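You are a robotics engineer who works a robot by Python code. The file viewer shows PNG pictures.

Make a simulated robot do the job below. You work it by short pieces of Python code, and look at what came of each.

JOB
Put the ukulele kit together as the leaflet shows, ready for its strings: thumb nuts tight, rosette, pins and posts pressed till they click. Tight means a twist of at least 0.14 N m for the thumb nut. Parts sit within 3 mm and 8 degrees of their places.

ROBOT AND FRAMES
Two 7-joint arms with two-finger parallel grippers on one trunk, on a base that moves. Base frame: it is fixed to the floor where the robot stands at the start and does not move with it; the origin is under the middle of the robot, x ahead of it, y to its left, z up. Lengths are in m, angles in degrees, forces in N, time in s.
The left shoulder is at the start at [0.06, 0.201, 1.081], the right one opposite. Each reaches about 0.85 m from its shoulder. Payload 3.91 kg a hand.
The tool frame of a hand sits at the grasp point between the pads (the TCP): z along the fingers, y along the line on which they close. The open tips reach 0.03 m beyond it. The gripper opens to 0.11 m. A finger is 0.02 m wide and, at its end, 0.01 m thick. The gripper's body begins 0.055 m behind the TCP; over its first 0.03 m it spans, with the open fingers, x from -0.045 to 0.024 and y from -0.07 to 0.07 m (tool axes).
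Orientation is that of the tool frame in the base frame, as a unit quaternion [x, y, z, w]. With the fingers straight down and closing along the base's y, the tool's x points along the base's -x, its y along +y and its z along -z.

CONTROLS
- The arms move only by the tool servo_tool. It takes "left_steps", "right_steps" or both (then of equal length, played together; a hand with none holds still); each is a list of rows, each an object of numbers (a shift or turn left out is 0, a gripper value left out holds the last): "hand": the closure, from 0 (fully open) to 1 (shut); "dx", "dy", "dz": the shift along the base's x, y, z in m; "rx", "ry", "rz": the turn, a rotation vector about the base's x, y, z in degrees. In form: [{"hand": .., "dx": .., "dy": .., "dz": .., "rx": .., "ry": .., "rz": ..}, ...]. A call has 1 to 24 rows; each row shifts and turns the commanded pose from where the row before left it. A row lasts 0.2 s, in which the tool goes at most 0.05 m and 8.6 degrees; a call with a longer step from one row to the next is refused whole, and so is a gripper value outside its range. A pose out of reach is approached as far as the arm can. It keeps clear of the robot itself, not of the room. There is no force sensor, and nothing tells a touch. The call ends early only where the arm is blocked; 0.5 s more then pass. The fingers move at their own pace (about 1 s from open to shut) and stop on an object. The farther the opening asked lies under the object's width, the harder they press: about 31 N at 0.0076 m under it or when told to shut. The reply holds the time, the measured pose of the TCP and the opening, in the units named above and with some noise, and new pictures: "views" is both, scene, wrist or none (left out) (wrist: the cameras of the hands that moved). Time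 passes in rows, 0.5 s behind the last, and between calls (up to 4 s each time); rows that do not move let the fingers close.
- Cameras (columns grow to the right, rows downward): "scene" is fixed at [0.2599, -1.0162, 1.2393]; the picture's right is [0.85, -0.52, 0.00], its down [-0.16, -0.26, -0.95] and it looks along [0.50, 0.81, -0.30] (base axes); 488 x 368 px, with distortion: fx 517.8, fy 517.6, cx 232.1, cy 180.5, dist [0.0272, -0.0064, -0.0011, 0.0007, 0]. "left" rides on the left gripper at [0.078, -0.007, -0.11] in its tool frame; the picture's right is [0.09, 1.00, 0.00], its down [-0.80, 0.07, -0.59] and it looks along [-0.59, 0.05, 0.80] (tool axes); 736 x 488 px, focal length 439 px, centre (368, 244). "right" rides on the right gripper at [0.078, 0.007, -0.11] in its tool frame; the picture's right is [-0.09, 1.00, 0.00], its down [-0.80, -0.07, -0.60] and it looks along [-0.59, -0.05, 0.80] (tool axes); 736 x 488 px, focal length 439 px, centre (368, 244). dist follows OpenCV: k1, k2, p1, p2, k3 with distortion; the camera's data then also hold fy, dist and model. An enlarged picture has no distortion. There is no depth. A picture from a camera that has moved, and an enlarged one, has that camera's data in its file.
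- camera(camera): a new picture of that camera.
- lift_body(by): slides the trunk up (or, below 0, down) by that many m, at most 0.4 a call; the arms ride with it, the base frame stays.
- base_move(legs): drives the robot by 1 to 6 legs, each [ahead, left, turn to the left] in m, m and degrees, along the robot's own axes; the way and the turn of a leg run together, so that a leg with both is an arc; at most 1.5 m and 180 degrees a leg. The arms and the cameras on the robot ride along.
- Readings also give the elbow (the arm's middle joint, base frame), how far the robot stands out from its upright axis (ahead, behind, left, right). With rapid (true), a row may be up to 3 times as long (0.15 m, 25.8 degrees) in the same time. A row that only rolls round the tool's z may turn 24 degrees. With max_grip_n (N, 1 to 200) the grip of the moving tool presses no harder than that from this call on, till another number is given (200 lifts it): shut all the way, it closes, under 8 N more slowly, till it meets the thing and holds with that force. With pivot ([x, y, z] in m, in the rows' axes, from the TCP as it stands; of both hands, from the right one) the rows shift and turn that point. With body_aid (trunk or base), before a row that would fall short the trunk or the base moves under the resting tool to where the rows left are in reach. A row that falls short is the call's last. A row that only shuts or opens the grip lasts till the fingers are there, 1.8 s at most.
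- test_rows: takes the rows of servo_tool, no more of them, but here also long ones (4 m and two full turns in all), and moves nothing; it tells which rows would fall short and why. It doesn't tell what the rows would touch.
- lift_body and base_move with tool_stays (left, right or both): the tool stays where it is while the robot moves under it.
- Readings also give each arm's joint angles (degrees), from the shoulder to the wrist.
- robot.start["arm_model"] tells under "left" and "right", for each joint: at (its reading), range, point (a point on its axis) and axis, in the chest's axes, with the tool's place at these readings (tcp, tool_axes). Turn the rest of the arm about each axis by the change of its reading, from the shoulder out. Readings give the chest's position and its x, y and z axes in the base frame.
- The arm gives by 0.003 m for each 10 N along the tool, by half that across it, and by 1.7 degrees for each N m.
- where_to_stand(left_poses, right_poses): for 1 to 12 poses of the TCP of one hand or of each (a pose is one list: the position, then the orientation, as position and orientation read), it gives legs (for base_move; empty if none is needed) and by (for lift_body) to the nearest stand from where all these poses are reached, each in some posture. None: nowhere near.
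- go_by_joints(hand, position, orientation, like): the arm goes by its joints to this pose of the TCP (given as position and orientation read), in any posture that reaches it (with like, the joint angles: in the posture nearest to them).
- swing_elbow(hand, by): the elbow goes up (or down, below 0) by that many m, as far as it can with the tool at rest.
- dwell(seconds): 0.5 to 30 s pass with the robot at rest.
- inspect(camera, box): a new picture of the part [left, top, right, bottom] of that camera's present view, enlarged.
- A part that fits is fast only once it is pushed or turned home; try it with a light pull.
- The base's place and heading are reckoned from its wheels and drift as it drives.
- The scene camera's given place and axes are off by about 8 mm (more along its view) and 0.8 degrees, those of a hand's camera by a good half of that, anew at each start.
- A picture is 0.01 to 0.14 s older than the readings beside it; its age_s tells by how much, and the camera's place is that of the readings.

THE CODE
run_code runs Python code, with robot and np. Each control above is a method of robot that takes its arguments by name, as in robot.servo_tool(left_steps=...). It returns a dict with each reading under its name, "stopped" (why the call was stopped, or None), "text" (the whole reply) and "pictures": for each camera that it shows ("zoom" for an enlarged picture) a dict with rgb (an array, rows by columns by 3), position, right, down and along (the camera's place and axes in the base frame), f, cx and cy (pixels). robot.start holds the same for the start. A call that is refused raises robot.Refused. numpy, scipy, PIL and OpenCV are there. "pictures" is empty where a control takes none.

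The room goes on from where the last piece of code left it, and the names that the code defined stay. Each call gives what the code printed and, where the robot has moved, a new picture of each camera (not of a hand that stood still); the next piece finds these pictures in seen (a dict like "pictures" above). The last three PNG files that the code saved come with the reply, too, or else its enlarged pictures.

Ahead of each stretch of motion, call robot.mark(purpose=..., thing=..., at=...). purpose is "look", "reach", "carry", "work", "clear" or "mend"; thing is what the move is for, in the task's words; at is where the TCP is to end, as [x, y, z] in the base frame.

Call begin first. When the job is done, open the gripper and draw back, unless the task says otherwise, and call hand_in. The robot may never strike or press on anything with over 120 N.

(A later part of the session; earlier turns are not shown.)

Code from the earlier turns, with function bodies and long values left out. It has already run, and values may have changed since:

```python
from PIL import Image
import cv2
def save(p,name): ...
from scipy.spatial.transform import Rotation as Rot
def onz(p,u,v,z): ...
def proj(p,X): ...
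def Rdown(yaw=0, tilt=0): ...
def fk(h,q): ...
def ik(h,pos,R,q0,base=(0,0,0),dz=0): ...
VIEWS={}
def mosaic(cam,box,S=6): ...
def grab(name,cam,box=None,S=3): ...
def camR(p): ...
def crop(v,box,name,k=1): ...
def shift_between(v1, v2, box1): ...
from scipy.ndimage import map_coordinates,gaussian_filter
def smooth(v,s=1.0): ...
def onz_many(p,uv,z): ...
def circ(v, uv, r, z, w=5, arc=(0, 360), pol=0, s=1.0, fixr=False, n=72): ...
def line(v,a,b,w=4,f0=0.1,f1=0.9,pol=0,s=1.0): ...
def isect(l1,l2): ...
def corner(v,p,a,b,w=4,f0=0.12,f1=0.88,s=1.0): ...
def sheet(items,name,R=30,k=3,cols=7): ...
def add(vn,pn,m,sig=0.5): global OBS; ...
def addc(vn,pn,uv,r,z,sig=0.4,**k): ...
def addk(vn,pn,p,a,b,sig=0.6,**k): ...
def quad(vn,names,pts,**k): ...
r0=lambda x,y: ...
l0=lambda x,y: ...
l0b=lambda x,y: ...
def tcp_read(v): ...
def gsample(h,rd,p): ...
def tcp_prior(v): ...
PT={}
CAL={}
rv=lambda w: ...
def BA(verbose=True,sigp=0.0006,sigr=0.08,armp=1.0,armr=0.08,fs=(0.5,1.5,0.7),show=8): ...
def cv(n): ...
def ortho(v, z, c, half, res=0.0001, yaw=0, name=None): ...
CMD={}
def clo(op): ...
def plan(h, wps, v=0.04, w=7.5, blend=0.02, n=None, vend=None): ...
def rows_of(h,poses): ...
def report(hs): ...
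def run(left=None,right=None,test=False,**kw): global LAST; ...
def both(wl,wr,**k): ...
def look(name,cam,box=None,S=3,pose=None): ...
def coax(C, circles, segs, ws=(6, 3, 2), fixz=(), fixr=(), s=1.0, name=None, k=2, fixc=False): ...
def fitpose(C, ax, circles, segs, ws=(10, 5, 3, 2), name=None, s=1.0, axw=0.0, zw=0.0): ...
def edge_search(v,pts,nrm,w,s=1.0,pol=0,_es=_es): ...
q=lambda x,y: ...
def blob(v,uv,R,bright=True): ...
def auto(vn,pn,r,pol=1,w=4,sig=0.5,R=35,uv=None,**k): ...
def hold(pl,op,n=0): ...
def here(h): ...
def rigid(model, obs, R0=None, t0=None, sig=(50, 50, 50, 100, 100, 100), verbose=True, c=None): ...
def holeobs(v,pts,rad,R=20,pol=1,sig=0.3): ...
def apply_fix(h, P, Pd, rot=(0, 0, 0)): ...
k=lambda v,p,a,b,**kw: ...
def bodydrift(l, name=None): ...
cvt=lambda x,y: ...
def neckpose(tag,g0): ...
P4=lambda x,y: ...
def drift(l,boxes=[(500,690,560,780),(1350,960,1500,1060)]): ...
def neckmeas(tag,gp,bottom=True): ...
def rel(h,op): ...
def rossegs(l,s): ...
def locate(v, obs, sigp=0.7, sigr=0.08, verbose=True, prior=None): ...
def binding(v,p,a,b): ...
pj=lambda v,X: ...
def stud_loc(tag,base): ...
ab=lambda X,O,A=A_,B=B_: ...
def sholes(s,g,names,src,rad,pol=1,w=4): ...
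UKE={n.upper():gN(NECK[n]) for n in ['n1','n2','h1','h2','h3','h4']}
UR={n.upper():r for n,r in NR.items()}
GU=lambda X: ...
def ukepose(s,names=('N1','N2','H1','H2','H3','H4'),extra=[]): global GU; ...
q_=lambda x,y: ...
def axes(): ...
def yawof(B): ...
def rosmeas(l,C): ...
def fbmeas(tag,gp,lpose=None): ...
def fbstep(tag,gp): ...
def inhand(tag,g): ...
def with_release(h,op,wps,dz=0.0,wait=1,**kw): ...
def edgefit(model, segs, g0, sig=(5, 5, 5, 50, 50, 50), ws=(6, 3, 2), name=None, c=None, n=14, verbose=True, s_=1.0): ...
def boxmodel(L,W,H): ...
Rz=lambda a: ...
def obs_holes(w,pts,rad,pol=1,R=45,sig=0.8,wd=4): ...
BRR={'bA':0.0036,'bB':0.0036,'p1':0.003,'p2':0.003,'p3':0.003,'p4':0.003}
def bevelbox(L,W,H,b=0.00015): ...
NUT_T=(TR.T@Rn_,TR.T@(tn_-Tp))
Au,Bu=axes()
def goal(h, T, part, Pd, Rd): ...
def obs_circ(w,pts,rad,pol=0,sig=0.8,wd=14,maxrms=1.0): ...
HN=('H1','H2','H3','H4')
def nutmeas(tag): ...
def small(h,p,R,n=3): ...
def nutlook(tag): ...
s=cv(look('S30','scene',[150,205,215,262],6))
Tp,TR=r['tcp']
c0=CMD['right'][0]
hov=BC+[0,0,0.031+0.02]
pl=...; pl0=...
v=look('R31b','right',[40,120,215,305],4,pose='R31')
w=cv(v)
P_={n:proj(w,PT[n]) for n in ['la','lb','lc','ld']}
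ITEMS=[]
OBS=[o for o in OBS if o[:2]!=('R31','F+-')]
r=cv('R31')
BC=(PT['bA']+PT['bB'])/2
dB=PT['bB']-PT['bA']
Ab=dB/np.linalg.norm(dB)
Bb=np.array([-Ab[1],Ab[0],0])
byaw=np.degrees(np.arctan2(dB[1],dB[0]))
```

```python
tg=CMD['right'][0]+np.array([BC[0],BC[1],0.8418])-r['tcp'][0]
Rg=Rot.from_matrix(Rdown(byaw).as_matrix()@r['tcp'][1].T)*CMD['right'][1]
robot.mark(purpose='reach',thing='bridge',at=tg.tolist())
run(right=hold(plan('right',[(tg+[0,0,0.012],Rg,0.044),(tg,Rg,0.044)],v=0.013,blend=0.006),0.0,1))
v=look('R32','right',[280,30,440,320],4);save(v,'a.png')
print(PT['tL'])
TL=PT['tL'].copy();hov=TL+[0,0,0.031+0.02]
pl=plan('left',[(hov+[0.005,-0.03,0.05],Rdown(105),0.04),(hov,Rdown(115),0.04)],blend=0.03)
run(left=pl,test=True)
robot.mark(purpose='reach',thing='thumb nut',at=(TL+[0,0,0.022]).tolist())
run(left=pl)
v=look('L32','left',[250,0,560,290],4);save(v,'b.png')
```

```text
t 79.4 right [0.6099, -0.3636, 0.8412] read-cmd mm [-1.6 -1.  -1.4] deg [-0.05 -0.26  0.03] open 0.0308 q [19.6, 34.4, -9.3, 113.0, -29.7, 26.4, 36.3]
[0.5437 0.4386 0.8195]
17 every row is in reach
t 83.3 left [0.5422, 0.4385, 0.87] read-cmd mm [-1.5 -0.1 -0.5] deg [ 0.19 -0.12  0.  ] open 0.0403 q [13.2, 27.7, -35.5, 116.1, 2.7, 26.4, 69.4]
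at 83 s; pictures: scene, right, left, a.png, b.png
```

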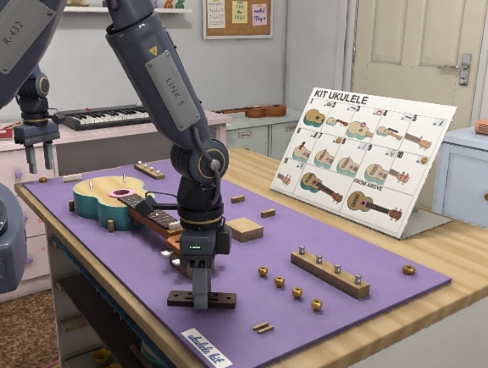

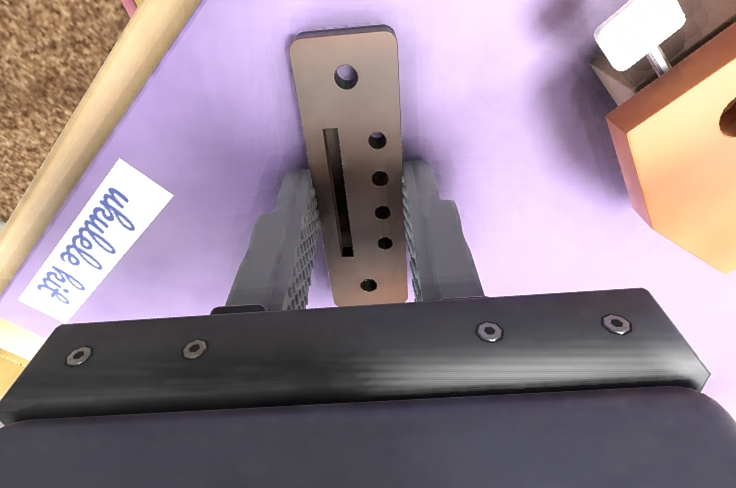

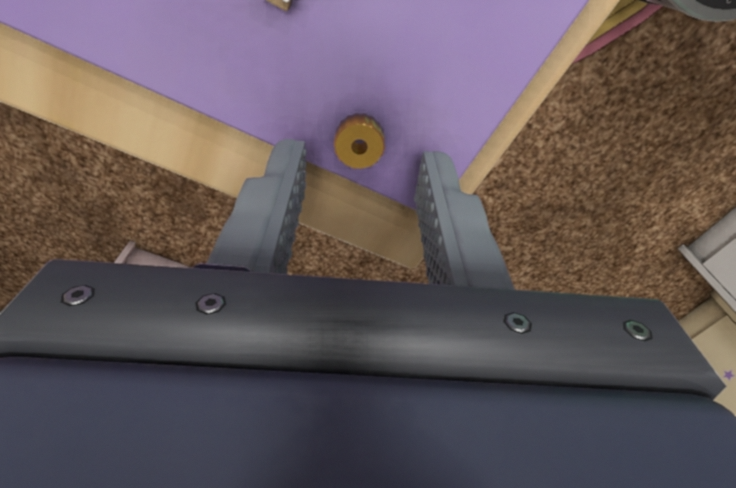

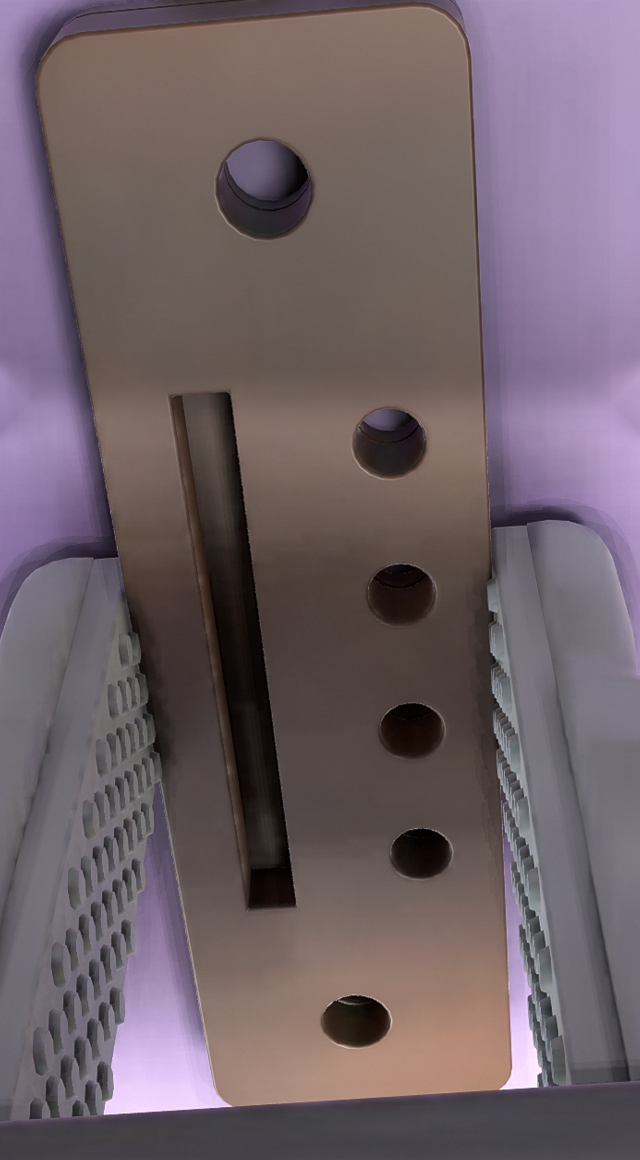

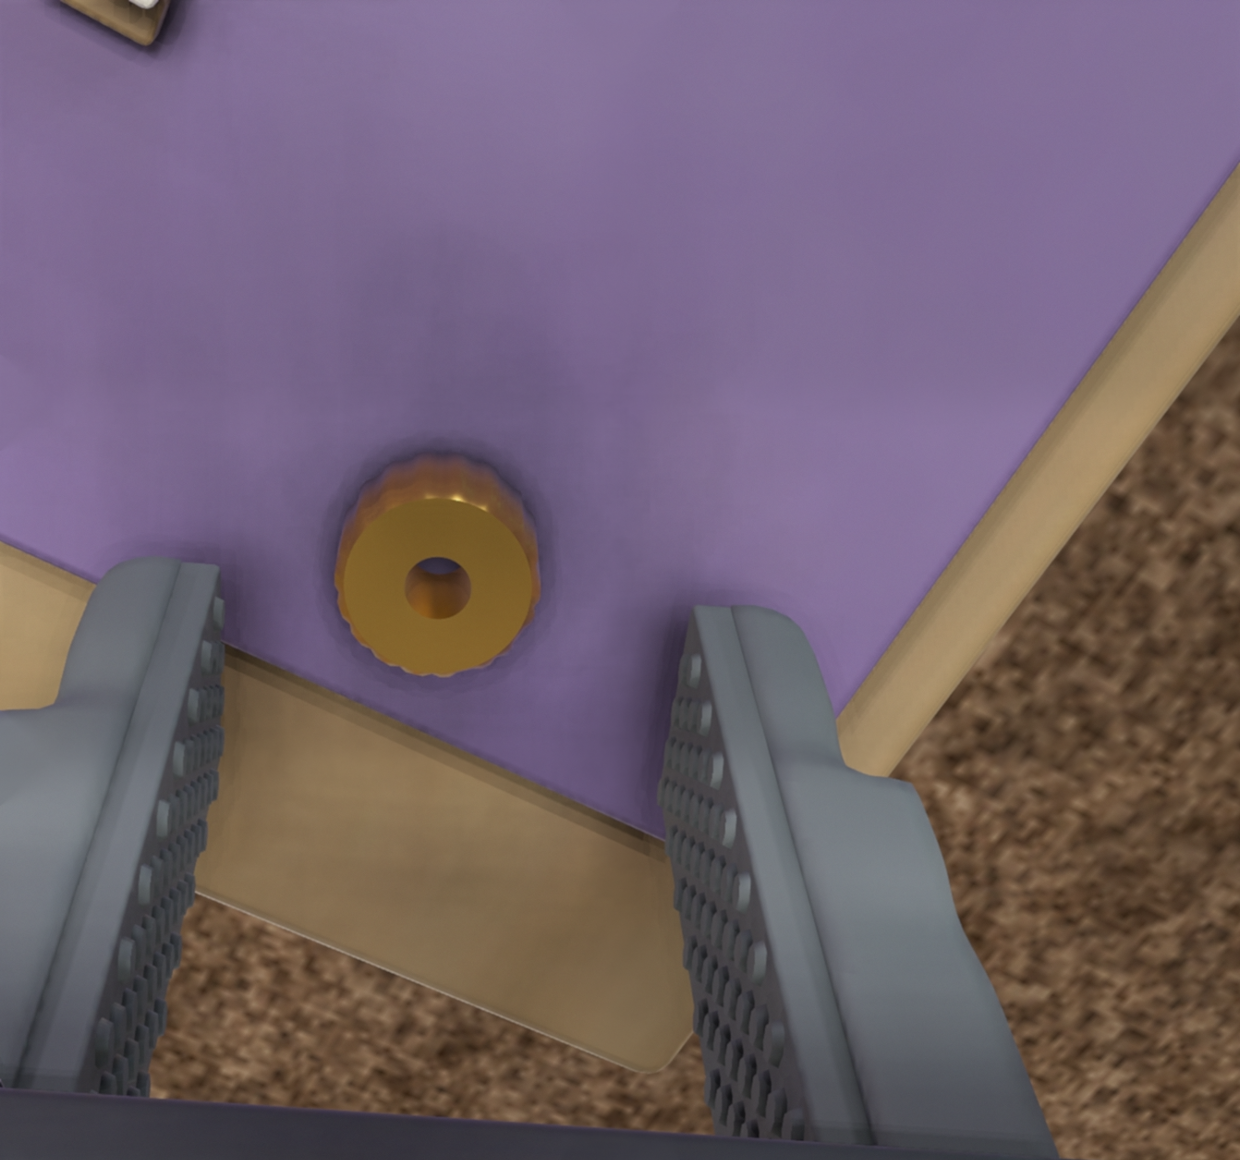

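```python
BR={'bA':np.array([-0.042,0,0]),'bB':np.array([0.042,0,0]),'p1':np.array([-0.021,0.008,0]),'p2':np.array([-0.007,0.008,0]),'p3':np.array([0.007,0.008,0]),'p4':np.array([0.021,0.008,0])}
BR={n:x*(41.96/42) for n,x in BR.items()}
r=cv('R32');ob=[]
for p_,uv in zip(['bA','p1','p2','p3','p4','bB'],[(264,188),(390,442),(402,594),(412,730),(421,853),(356,1021)]): ob.append((r,p_,circ(r,uv,BRR[p_],0.8189,w=4)['uv'],0.6))
g,Rb=rigid(BR,ob,R0=Rz(byaw),t0=BC,c=np.zeros(3),sig=(5,5,5,3,3,30))
Tp,TR=r['tcp'];BR_T=(TR.T@Rb,TR.T@(g(np.zeros(3))-Tp));print(BR_T[1]*1000,Tp)
ukepose(cv('S30'),HN);Au,Bu=axes()
s=cv(look('S32','scene',[80,170,135,195],6));crop(s,[0,0,330,150],'a.png',4)
print([proj(s,GU(UKE[n]))*4 for n in ['st1','st2']])
ST=(GU(UKE['st1'])+GU(UKE['st2']))/2;ds=GU(UKE['st2'])-GU(UKE['st1']);syaw=np.degrees(np.arctan2(ds[1],ds[0]));print(ST,syaw)
p,R=goal('right',r['tcp'],BR_T,ST+[0,0,0.014],Rz(syaw));c0=CMD['right'][0];print(p)
pl=plan('right',[(c0+[0,0,0.06],None,None),([0.60,-0.26,0.945],Rdown(-25),None),([p[0]-0.01,p[1]-0.05,0.95],R,None),(p+[0,0,0.02],R,None),(p,R,None)],v=0.038,blend=0.025)
run(right=pl,test=True)
```

```text
shift mm [ 609.8  -363.2   818.87] rot deg [ -0.07  -0.12 -37.45] sd [0.08 0.07 0.2  2.61 2.78 0.8 ] [('bA', [-0.3, -0.3]), ('p1', [0.3, 0.4]), ('p2', [0.2, 0.2]), ('p3', [-0.1, 0.0]), ('p4', [0.0, -0.2]), ('bB', [-0.1, -0.2])]
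[ 0.7507  0.0495 22.4509] [ 0.6103 -0.3636  0.8413]
shift mm [-0.44  0.49 -0.  ] rot deg [-0.   -0.    0.28] sd [0.28 0.09 0.02 0.1  0.1  1.4 ] [('H1', [-0.1, -0.3]), ('H2', [-0.0, -0.0]), ('H3', [-0.0, 0.1]), ('H4', [0.2, 0.1])]
[array([244.8164, 246.3228]), array([1054.2649,  107.5631])]
[0.6324 0.1458 0.8829] 3.150318648171965
[0.6343 0.1468 0.9206]
18 every row is in reach
at 83 s; pictures: scene, a.png
```

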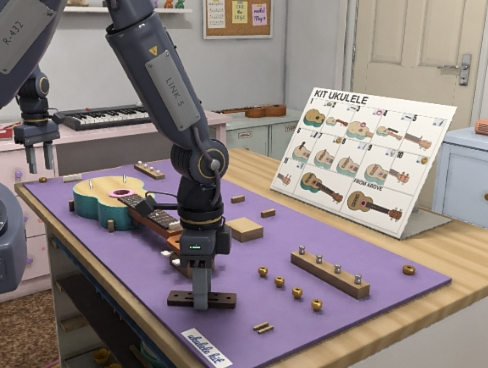

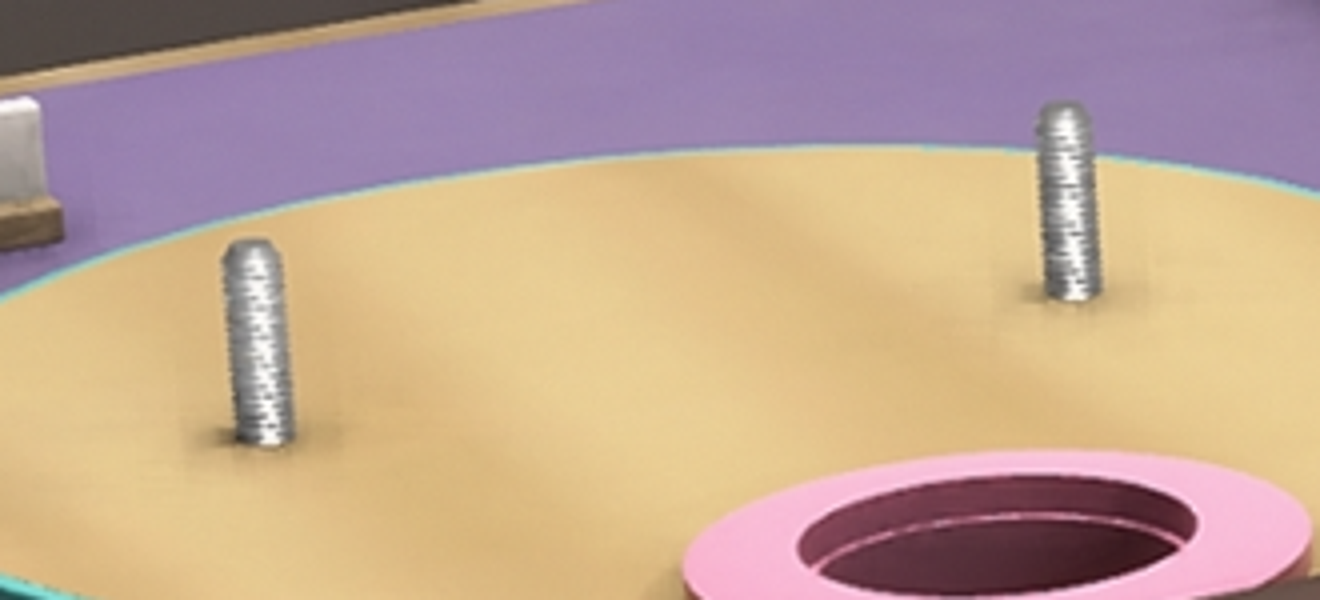

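```python
p=p+[0.0006,0,0]
pl=plan('right',[(c0+[0,0,0.06],None,None),([0.60,-0.26,0.945],Rdown(-25),None),([p[0]-0.01,p[1]-0.05,0.95],R,None),(p+[0,0,0.02],R,None),(p,R,None)],v=0.038,blend=0.025)
robot.mark(purpose='carry',thing='bridge',at=(p-[0,0,0.023]).tolist())
run(right=pl)
v=look('R33','right',[100,20,450,320],4);save(v,'a.png')
s=cv(look('S33','scene',[78,162,145,205],6));crop(s,[0,0,402,258],'b.png',3.5)
```

```text
t 87.9 right [0.6339, 0.1468, 0.9197] read-cmd mm [-1.  -0.  -0.9] deg [ 0.03 -0.11  0.09] open 0.0308 q [-35.8, 61.5, 14.4, 82.3, -32.9, 56.7, 64.0]
at 88 s; pictures: scene, right, a.png, b.png
```

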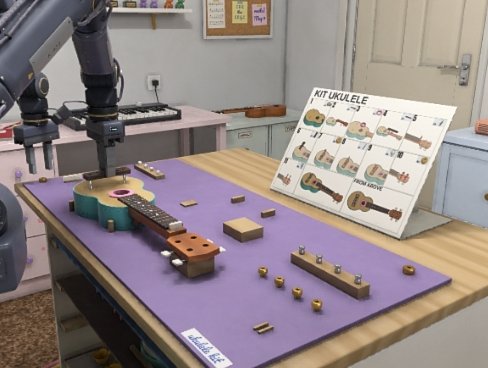

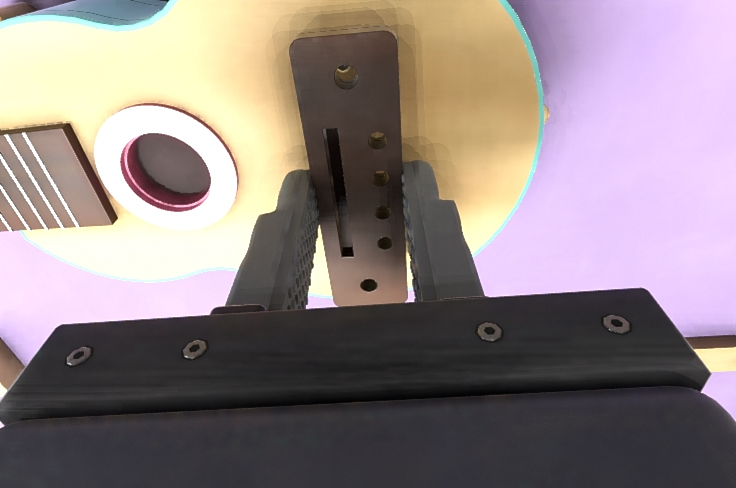

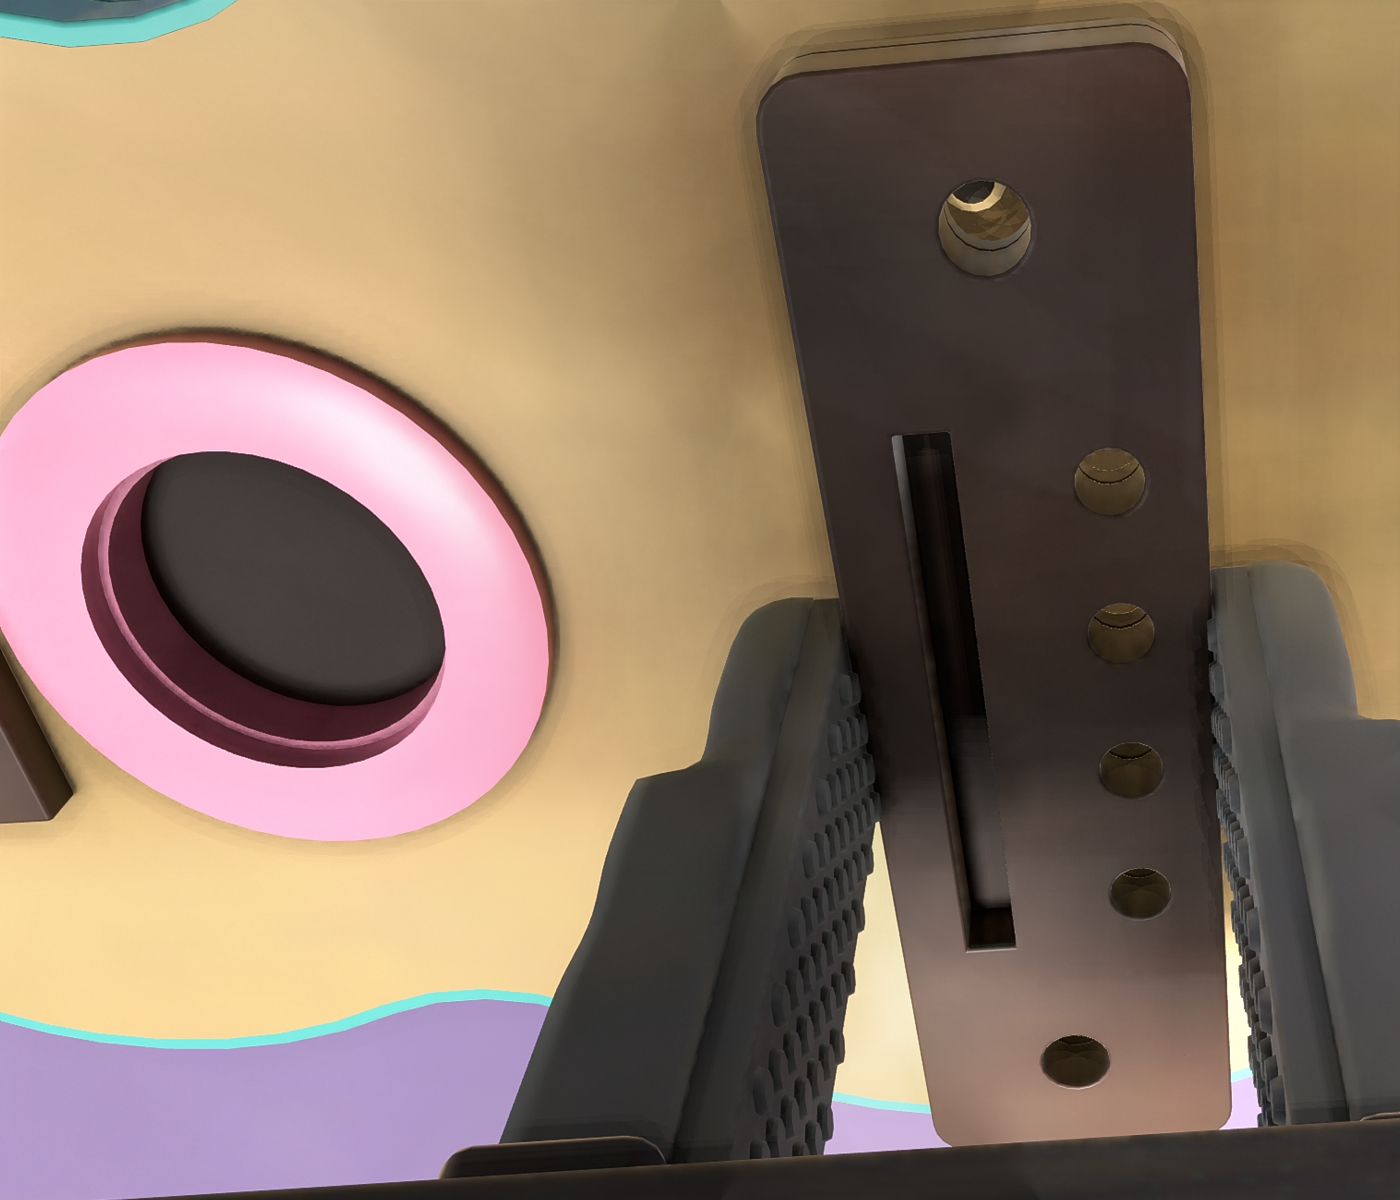

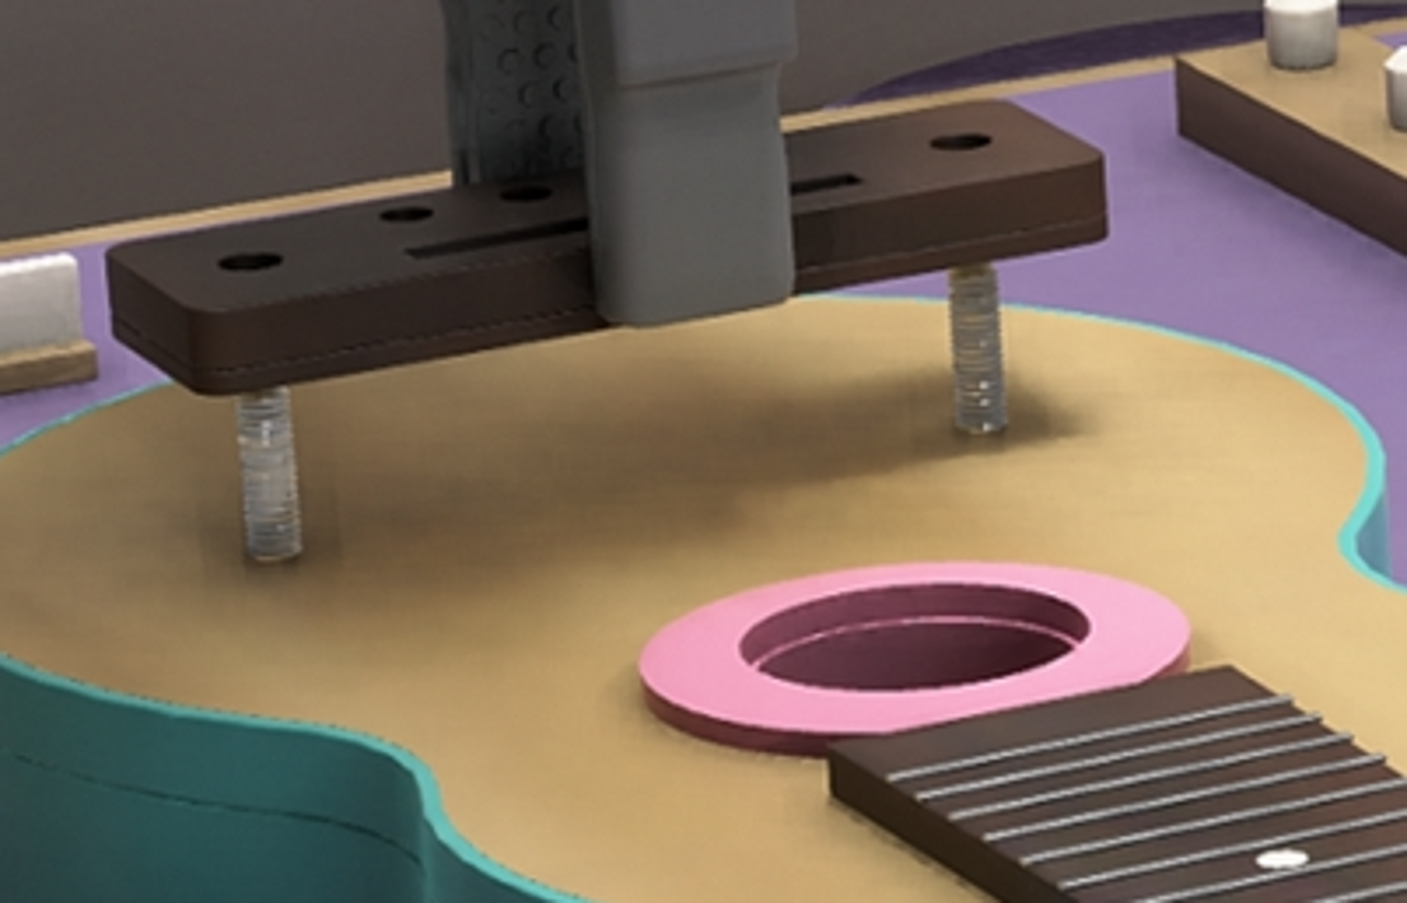

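```python
BODY={n:PT[n].copy() for n in ['st1','st2','sh']};BODY['ro']=BODY['sh']+[0,0,0.0041]
BODY['sb1']=BODY['st1']-[0,0,0.012];BODY['sb2']=BODY['st2']-[0,0,0.012]
BC0=(BODY['st1']+BODY['st2'])/2
GBx=np.array([-0.6,0.5,3.0])
def GB(X,x=None):
    x=GBx if x is None else x
    return (np.asarray(X)-BC0)@rv([0,0,x[2]]).T+BC0+[x[0]*1e-3,x[1]*1e-3,0]
def joint(hv,held,world,sigp=0.8,sigr=0.1,bs=(1.5,1.5,8)):
    global GBx
    v=VIEWS[hv];h=v['cam'];p0,R0=tcp_prior(v);a=CAL['arm'][h];p0=p0+a[:3]*1e-3;R0=rv(a[3:])@R0.as_matrix();b0=GBx.copy()
    def f(x):
        p=p0+x[:3]*1e-3;R=rv(x[3:6])@R0;out=[]
        def pj(w,X):
            cp,cR=CAL['scene'] if w['cam']=='scene' else (p+R@CAL[h][0],R@CAL[h][1]);q=(X-cp)@cR;return q[:2]/q[2]*w['f']+[w['cx'],w['cy']]
        for w,X,uv,sg in held: out.append((pj(w,p+R@X)-uv)/np.array(sg))
        for w,X,uv,sg in world: out.append((pj(w,GB(X,b0+x[6:]))-uv)/np.array(sg))
        return np.concatenate(out+[x[:3]/sigp,x[3:6]/(sigr*17.45),x[6:]/np.array(bs)])
    x=np.zeros(9)
    for it in range(4):
        r=f(x);J=np.stack([(f(x+np.eye(9)[i]*1e-3)-r)/1e-3 for i in range(9)],1);x-=np.linalg.lstsq(J,r,rcond=None)[0]
    T=(p0+x[:3]*1e-3,rv(x[3:6])@R0);GBx=b0+x[6:]
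    for w in VIEWS.values():
        if w['cam']==h and w.get('pose',w['name'])==hv: w['tcp']=T
    print('tcp',T[0],'corr',x[:6].round(2),'tcp-cmd',((T[0]-CMD[h][0])*1000).round(2),'body',GBx.round(2),'res/sig',f(x)[:-9].round(1).tolist())
    return T
def studcol(s,n):
    X=GB(BODY[n]);rr=s['right']*0.003
    e=[line(s,proj(s,X+sg*rr+[0,0,0.004]),proj(s,X+sg*rr-[0,0,0.004]),w=3,f0=0,f1=1) for sg in (-1,1)]
    uv=np.mean([(a+b)/2 for a,b,_ in e],0);return (s,BODY[n],uv,(0.35,50))
def rosobs(v,sig,arc=(0,360),pol=1,w=8):
    X=GB(BODY['ro']);m=circ(v,proj(v,X),0.0182,X[2],w=w,arc=arc,pol=pol,fixr=True);ITEMS.append(('ro',v,dict(m,R=1.3*0.0182*v['f']/np.linalg.norm(X-v['position']))));return (v,BODY['ro'],m['uv'],sig)
def brmeas(tag,stud=True,suv=None):
    r=cv('R'+tag);s=cv('S'+tag);Tp,TR=r['tcp'];held=[]
    for n in ['bA','bB','p1']:
        Xt=BR_T[0]@BR[n]+BR_T[1];X=Tp+TR@Xt;m=circ(s,blob(s,proj(s,X),13,False),BRR[n],X[2],w=2,pol=1);held.append((s,Xt,m['uv'],0.3));ITEMS.append((n,s,dict(m,R=15)))
    world=[studcol(s,'sb1'),studcol(s,'sb2'),rosobs(s,0.3,w=4),rosobs(r,1.0,w=14)]
    if stud:
        X=GB(BODY['st1']);m=circ(r,proj(r,X) if suv is None else suv,0.002,X[2],w=4,arc=(-70,70),fixr=True);world.append((r,BODY['st1'],m['uv'],1.5));ITEMS.append(('st',r,dict(m,R=60)))
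    T=joint('R'+tag,held,world)
    for n,m in [('bA','st1'),('bB','st2')]: print(n,ab(T[0]+T[1]@(BR_T[0]@(BR[n]-[0,0,0.0098])+BR_T[1]),GB(BODY[m]),Au,Bu))
    print('tilt',np.degrees((T[1]@BR_T[0])[:2,2]).round(2))
    sheet(ITEMS,'a.png',R=40,k=3,cols=6);ITEMS.clear();return T
ITEMS.clear();T=brmeas('33',suv=(974,183))
r=cv('R33');print([(circ(r,uv,BRR[p_],0.897,w=4)['uv']-[r['cx'],r['cy']]).round(1) for p_,uv in [('bA',(985,228)),('bB',(1075,1061))]])
r=cv('R32');print([(circ(r,uv,BRR[p_],0.8189,w=4)['uv']-[r['cx'],r['cy']]).round(1) for p_,uv in [('bA',(264,188)),('bB',(356,1021))]])
```

```text
tcp [0.6336 0.1473 0.9192] corr [ 0.75  0.21 -0.22  1.83 -1.17  2.68] tcp-cmd [-1.2   0.48 -1.4 ] body [-0.6   0.27 -0.  ] res/sig [-0.8, -0.3, -1.8, 0.8, 1.5, 0.4, 1.2, 0.0, 1.7, 0.0, -1.4, -0.3, 1.4, 0.3, -1.4, -1.7]
bA [0.01 1.32 4.06]
bB [-0.01  2.    4.17]
tilt [-0.04 -0.02]
[array([ -87.8, -667.6]), array([  3. , 165.3])]
[array([ -87.6, -665.5]), array([  3.5, 165.3])]
at 88 s; pictures: a.png
```

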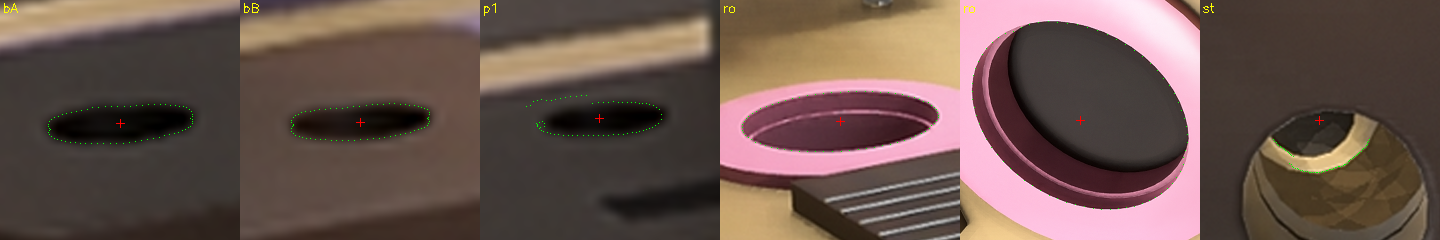

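```python
ZB=0.8635
def outline_pts(v,res=0.1e-3):
    c=np.array([0.637,0.10]);hx,hy=0.095,0.13;im=ortho(v,ZB,c,(hx,hy),res=res).astype(np.float32);im=cv2.GaussianBlur(im,(0,0),1.5)
    rg=(im[...,0]-im[...,1])/(im.sum(-1)+10);wood=((rg>-0.03)&(im[...,0]>im[...,2]+25)&(im[...,1]>im[...,2]+8)).astype(np.uint8)
    cs,_=cv2.findContours(wood,cv2.RETR_LIST,cv2.CHAIN_APPROX_NONE);out=[]
    for cn in cs:
        cn=cn[:,0].astype(float)
        if len(cn)<300: continue
        for i in range(0,len(cn),20):
            t=cn[(i+8)%len(cn)]-cn[i-8];t/=np.linalg.norm(t)+1e-9
            for sg in(1,-1):
                n=sg*np.array([t[1],-t[0]]);q=cn[i]+n*9
                if 0<q[0]<im.shape[1]-1 and 0<q[1]<im.shape[0]-1:
                    col=im[int(q[1]),int(q[0])]
                    if col[1]>col[0]+25 and col[2]>col[0]+20: out.append([c[0]-hx+cn[i][0]*res,c[1]+hy-cn[i][1]*res,ZB,n[0],-n[1],0])
    return np.array(out)
def edge_rg(v,X,N,w=0.0015):
    ts=np.linspace(-w-0.0006,w+0.0006,85);P=proj(v,X[:,None]+N[:,None]*ts[None,:,None]);im=smooth(v,1.0);H,W=im.shape[:2]
    val=np.stack([map_coordinates(im[...,c],[P[...,1],P[...,0]],order=1,mode='nearest') for c in range(3)],-1);rg=(val[...,0]-val[...,1])/(val.sum(-1)+10)
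    st=max(2,int(0.0005/(ts[1]-ts[0])));d=rg[:,:-2*st]-rg[:,2*st:];out=[]
    for i in range(len(X)):
        if P[i].min()<1 or P[i,:,0].max()>W-2 or P[i,:,1].max()>H-2: continue
        j=d[i].argmax();a=val[i,j];b=val[i,j+2*st]
        if not(b[1]>b[0]+15 and b[2]>b[0]+10 and a[0]>a[2]+15 and a[0]>a[1] and a[1]>a[2]): continue
        mid=(rg[i,j]+rg[i,j+2*st])/2;seg=rg[i,j:j+2*st+1];k_=np.where(seg<mid)[0][0];f=(seg[k_-1]-mid)/(seg[k_-1]-seg[k_]);t=np.interp(j+k_-1+f,np.arange(len(ts)),ts)
        out.append((i,t))
    return out
OL=[]
for vn in ['L4','L0']:
    v=cv(vn);o=outline_pts(v);e=edge_rg(v,o[:,:3],o[:,3:],0.0005);o2=np.array([np.r_[o[i,:3]+o[i,3:]*t,o[i,3:]] for i,t in e]);print(vn,len(o2));OL.append(o2)
v=cv('L0');e=edge_rg(v,OL[0][:,:3],OL[0][:,3:]);print('L4 vs L0',np.mean([t for i,t in e])*1000,np.std([t for i,t in e])*1000)
Bb_=(BC0-BODY['sh']);Bb_[2]=0;Bb_/=np.linalg.norm(Bb_);Ab_=(BODY['st2']-BODY['st1']);Ab_[2]=0;Ab_/=np.linalg.norm(Ab_);print(yawof(Bb_),np.degrees(np.arctan2(Ab_[1],Ab_[0])))
def mirror(o,A): 
    m=o.copy();m[:,:3]-=2*np.outer((o[:,:3]-BC0)@A,A);m[:,3:]-=2*np.outer(o[:,3:]@A,A);return m
far=OL[0][((OL[0][:,:3]-BC0)@Ab_>0)&(OL[0][:,1]>0.005)]
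m=mirror(far,Ab_);e=edge_rg(v,m[:,:3],m[:,3:]);print('mirror vs L0',[(round(m[i,1],3),round(t*1000,2)) for i,t in e][::8])
far0=OL[1][((OL[1][:,:3]-BC0)@Ab_<0)&(OL[1][:,1]>0.005)]
OUT=np.r_[far,far0,mirror(far0[(far0[:,1]>0.05)&(far0[:,1]<0.1)],Ab_)][::2];print(len(OUT))
im=ortho(cv('L4'),ZB,[0.637,0.10],(0.095,0.13),res=0.3e-3)
for q in OUT: cv2.circle(im,(int((q[0]-0.637+0.095)/0.3e-3),int((0.23-q[1])/0.3e-3)),2,(255,0,0),-1)
Image.fromarray(im).save('a.png')
```

```text
L4 133
L0 197
L4 vs L0 0.1453500594638673 0.21531466900624696
2.6138237297591047 2.8653088990937787
mirror vs L0 [(np.float64(0.036), np.float64(0.48)), (np.float64(0.141), np.float64(0.55)), (np.float64(0.157), np.float64(0.46)), (np.float64(0.174), np.float64(0.47)), (np.float64(0.193), np.float64(0.61)), (np.float64(0.208), np.float64(0.49)), (np.float64(0.215), np.float64(0.26))]
100
at 88 s; pictures: a.png
```

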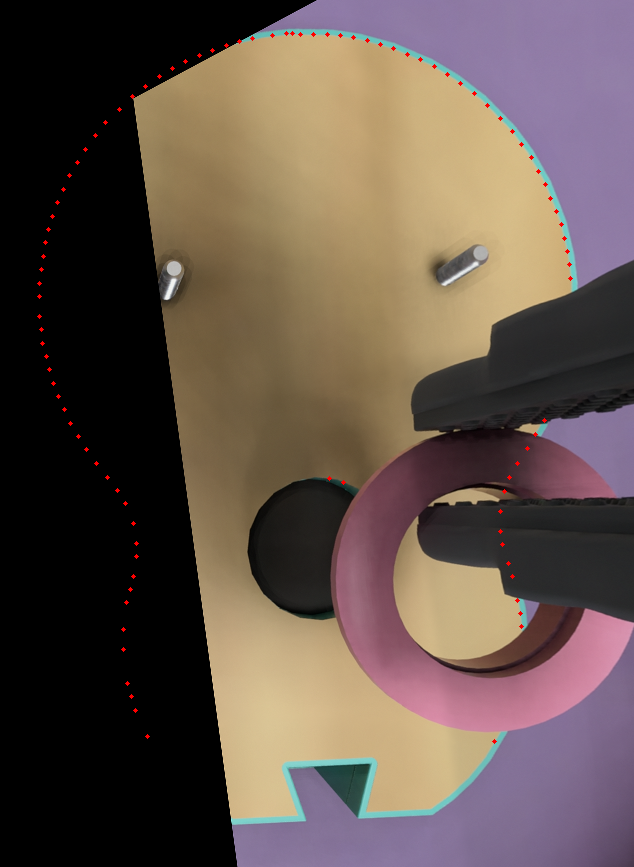

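```python
OUT=OUT[np.linalg.norm(OUT[:,:2]-BODY['sh'][:2],axis=1)>0.032]
def outobs(v,sig=0.6e-3):
    X=GB(OUT[:,:3]);N=OUT[:,3:];out=[]
    for i,t in edge_rg(v,X,N,0.002):
        uv=proj(v,X[i]+N[i]*t);tt=proj(v,X[i]+N[i]*t+np.cross(N[i],[0,0,1])*1e-4)-uv;tt/=np.linalg.norm(tt);nr=np.array([tt[1],-tt[0]]);sc=abs((proj(v,X[i]+N[i]*(t+sig))-uv)@nr)
        out.append((v,OUT[i,:3],uv,nr/sc))
    return out
def joint(hv,held,world,edges=[],sigp=0.8,sigr=0.1,bs=(1.5,1.5,8)):
    global GBx
    v=VIEWS[hv];h=v['cam'];p0,R0=tcp_prior(v);a=CAL['arm'][h];p0=p0+a[:3]*1e-3;R0=rv(a[3:])@R0.as_matrix();b0=GBx.copy()
    def f(x):
        p=p0+x[:3]*1e-3;R=rv(x[3:6])@R0;out=[]
        def pj(w,X):
            cp,cR=CAL['scene'] if w['cam']=='scene' else (p+R@CAL[h][0],R@CAL[h][1]);q=(X-cp)@cR;return q[:2]/q[2]*w['f']+[w['cx'],w['cy']]
        for w,X,uv,sg in held: out.append((pj(w,p+R@X)-uv)/np.array(sg))
        for w,X,uv,sg in world: out.append((pj(w,GB(X,b0+x[6:]))-uv)/np.array(sg))
        out.append(np.array([(pj(w,GB(X,b0+x[6:]))-uv)@nr for w,X,uv,nr in edges]))
        return np.concatenate(out+[x[:3]/sigp,x[3:6]/(sigr*17.45),x[6:]/np.array(bs)])
    x=np.zeros(9)
    for it in range(5):
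        r=f(x);w_=np.ones(len(r))
        if it>1: w_[:-9]=1/np.sqrt(np.maximum(abs(r[:-9])/1.5,1))
        J=np.stack([(f(x+np.eye(9)[i]*1e-3)-r)/1e-3 for i in range(9)],1);x-=np.linalg.lstsq(J*w_[:,None],r*w_,rcond=None)[0]
    T=(p0+x[:3]*1e-3,rv(x[3:6])@R0);GBx=b0+x[6:]
    for w in VIEWS.values():
        if w['cam']==h and w.get('pose',w['name'])==hv: w['tcp']=T
    n=2*(len(held)+len(world));r=f(x)
    print('tcp',T[0],'corr',x[:6].round(2),'tcp-cmd',((T[0]-CMD[h][0])*1000).round(2),'body',GBx.round(2),'res/sig',r[:n].round(1).tolist(),'edges',len(edges),np.std(r[n:-9]).round(2) if edges else '')
    return T
def brmeas(tag,stud=True,suv=None):
    w=cv(look('R'+tag+'w','right',[0,0,600,310],2,pose='R'+tag))
    r=cv('R'+tag);s=cv('S'+tag);Tp,TR=r['tcp'];held=[]
    for n in ['bA','bB']:
        Xt=BR_T[0]@BR[n]+BR_T[1];X=Tp+TR@Xt;m=circ(s,blob(s,proj(s,X),13,False),BRR[n],X[2],w=2,pol=1);held.append((s,Xt,m['uv'],0.3));ITEMS.append((n,s,dict(m,R=15)))
    world=[studcol(s,'sb1'),studcol(s,'sb2'),rosobs(s,0.7,w=4),rosobs(r,4.0,w=14)]
    if stud:
        X=GB(BODY['st1']);m=circ(r,proj(r,X) if suv is None else suv,0.002,X[2],w=4,arc=(-70,70),fixr=True);world.append((r,BODY['st1'],m['uv'],1.5));ITEMS.append(('st',r,dict(m,R=60)))
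    w=cv(dict(VIEWS['R'+tag+'w'],tcp=r['tcp']))
    T=joint('R'+tag,held,world,outobs(w))
    for n,m in [('bA','st1'),('bB','st2')]: print(n,ab(T[0]+T[1]@(BR_T[0]@(BR[n]-[0,0,0.0098])+BR_T[1]),GB(BODY[m]),Au,Bu))
    print('tilt',np.degrees((T[1]@BR_T[0])[:2,2]).round(2))
    sheet(ITEMS,'a.png',R=40,k=3,cols=6);ITEMS.clear();return T
T=brmeas('33',suv=(974,183))
```

```text
tcp [0.6335 0.1469 0.9194] corr [ 0.65 -0.26 -0.04  1.09 -1.85  1.17] tcp-cmd [-1.31  0.02 -1.22] body [-0.77 -0.12 -0.84] res/sig [-0.6, -0.6, -1.0, 0.3, 0.8, 0.0, 1.6, 0.0, -0.9, 0.4, 0.6, -0.1, -0.8, -2.8] edges 49 0.25
bA [0.09 1.25 4.21]
bB [0.07 1.88 4.38]
tilt [-0.08  0.02]
at 88 s; pictures: a.png
```

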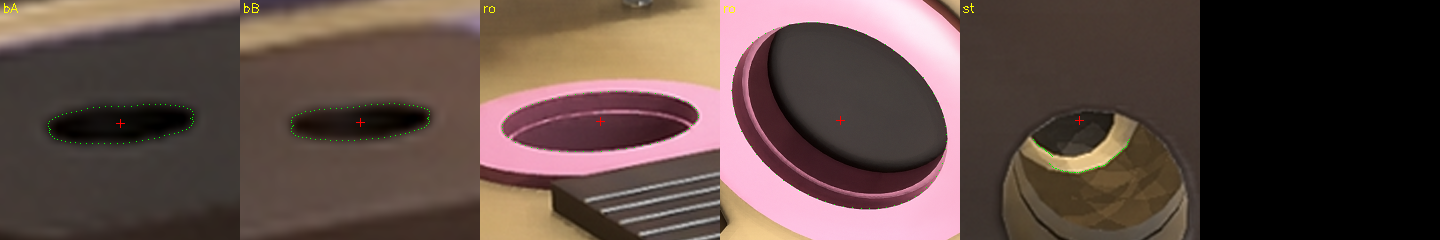

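```python
def studframe():
    a,b=GB(BODY['st1']),GB(BODY['st2']);d=b-a;return (a+b)/2,np.degrees(np.arctan2(d[1],d[0]))
ST,syaw=studframe()
p,R=goal('right',T,BR_T,ST+[0,0,0.0098+0.0002],Rz(syaw));print(p-CMD['right'][0])
run(right=small('right',p,R))
def brlook(tag):
    v=look('R'+tag,'right',[100,40,400,240],4);crop(v,[860,30,1110,280],'c.png',2.5)
    s=cv(look('S'+tag,'scene',[78,162,145,205],6));crop(s,[0,0,402,258],'b.png',3)
brlook('34');T=brmeas('34')
```

```text
[ 0.     -0.0016 -0.0041]
t 89.0 right [0.6343, 0.1432, 0.9162] read-cmd mm [-0.6 -2.1 -0.3] deg [ 0.   -0.19 -0.05] open 0.0308 q [-35.6, 61.8, 14.0, 82.6, -32.9, 56.1, 64.4]
tcp [0.6335 0.1444 0.9154] corr [-0.25  0.1  -0.65  1.66 -1.59  1.52] tcp-cmd [-1.36 -0.87 -1.14] body [-0.92 -0.5  -1.07] res/sig [-0.7, -0.6, -0.6, 0.1, 0.8, 0.0, 1.3, 0.0, -1.0, 0.9, 0.8, -1.0, -1.3, -1.0] edges 49 0.26
bA [ 0.05 -0.47  0.28]
bB [ 0.04 -0.53  0.28]
tilt [ 0.04 -0.02]
at 89 s; pictures: scene, right, c.png, b.png, a.png
```

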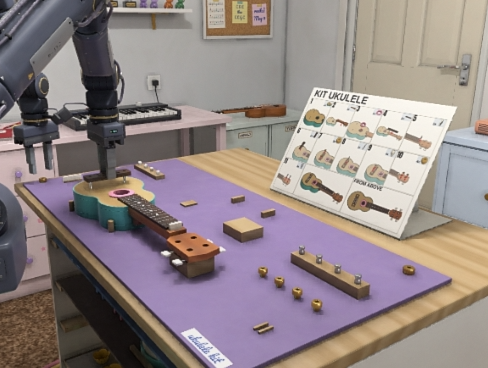

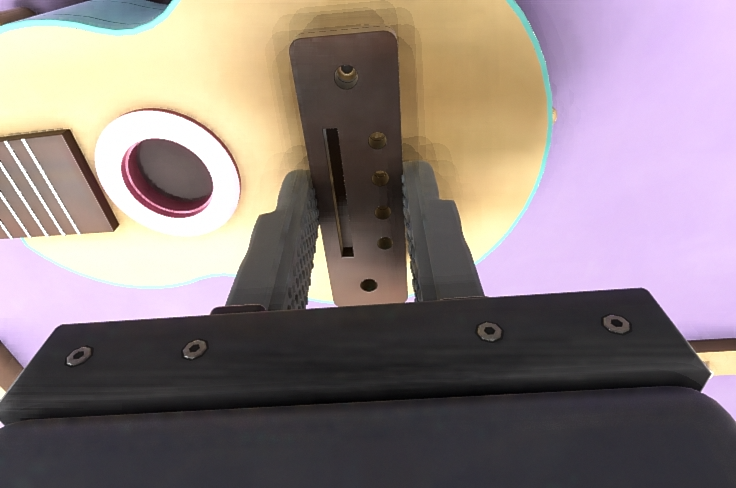

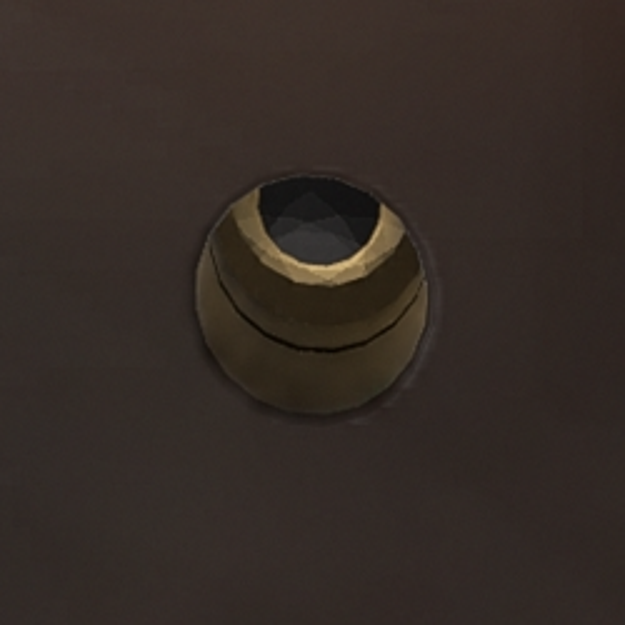

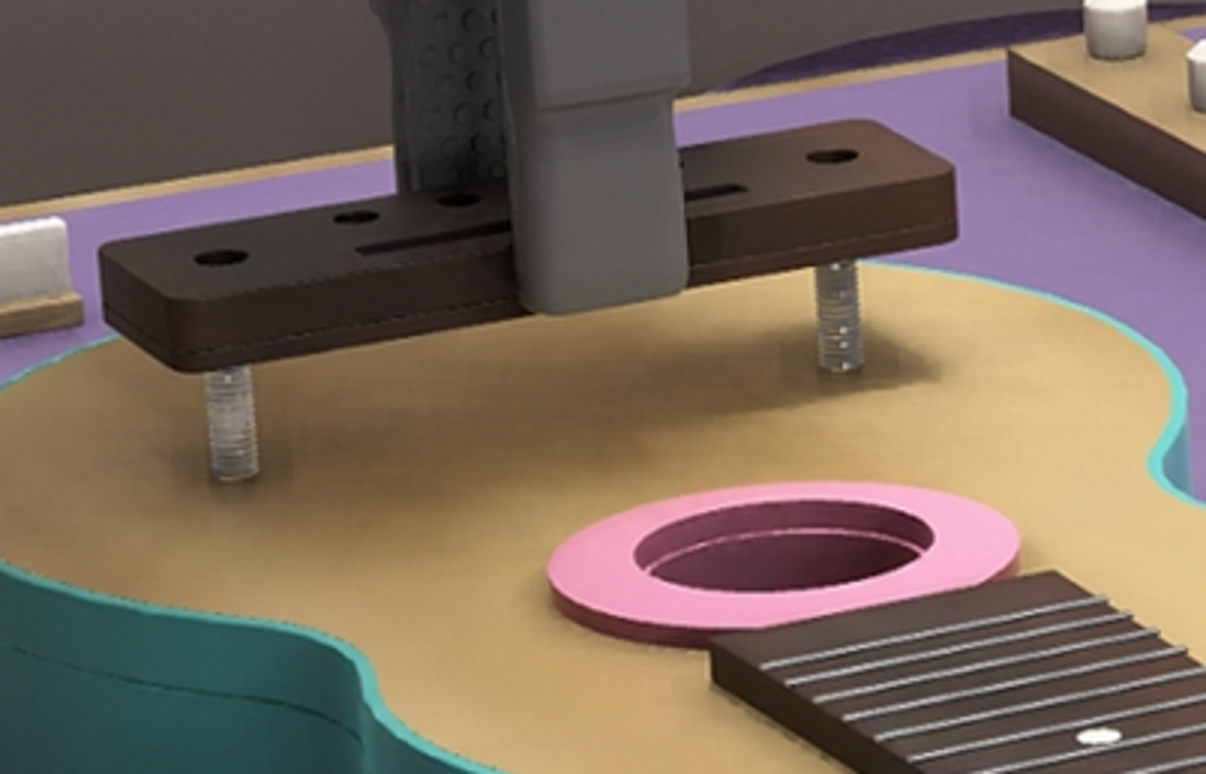

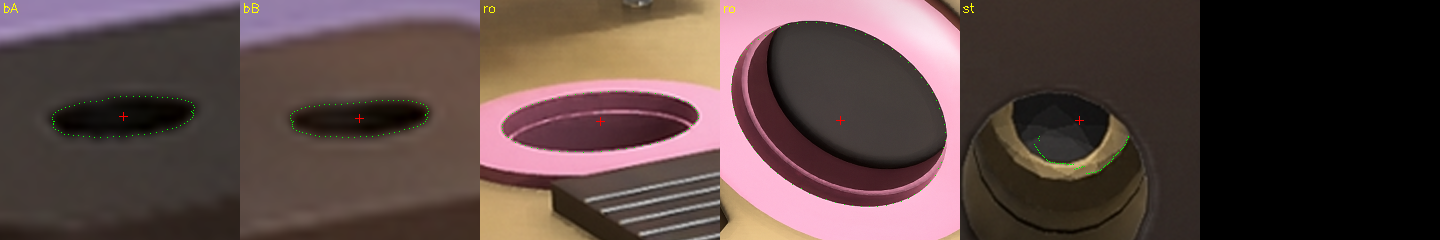

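```python
c0=CMD['right'][0]
run(right=plan('right',[(c0+[0,0,-0.004],None,None)],v=0.002))
brlook('35');T=brmeas('35',stud=False)
r=cv('R35');print((circ(r,(985,148),BRR['bA'],0.889,w=4)['uv']-[r['cx'],r['cy']]).round(1))
```

```text
t 90.2 right [0.6342, 0.1443, 0.9111] read-cmd mm [-0.7 -1.  -1.4] deg [ 0.   -0.19 -0.05] open 0.0308 q [-35.6, 62.0, 13.9, 82.7, -33.0, 55.7, 64.4]
tcp [0.6341 0.1448 0.912 ] corr [-0.    0.22  0.39 -0.53 -1.18  0.5 ] tcp-cmd [-0.79 -0.4  -0.5 ] body [-0.88 -0.43  0.82] res/sig [0.1, -0.6, -0.5, 0.6, 0.5, -0.0, 0.2, -0.0, -0.5, 0.8, 0.0, -0.2] edges 48 0.27
bA [ 0.6  -0.07 -3.08]
bB [ 0.58 -0.38 -3.07]
tilt [0.03 0.14]
[ -88.  -667.4]
at 90 s; pictures: scene, right, c.png, b.png, a.png
```

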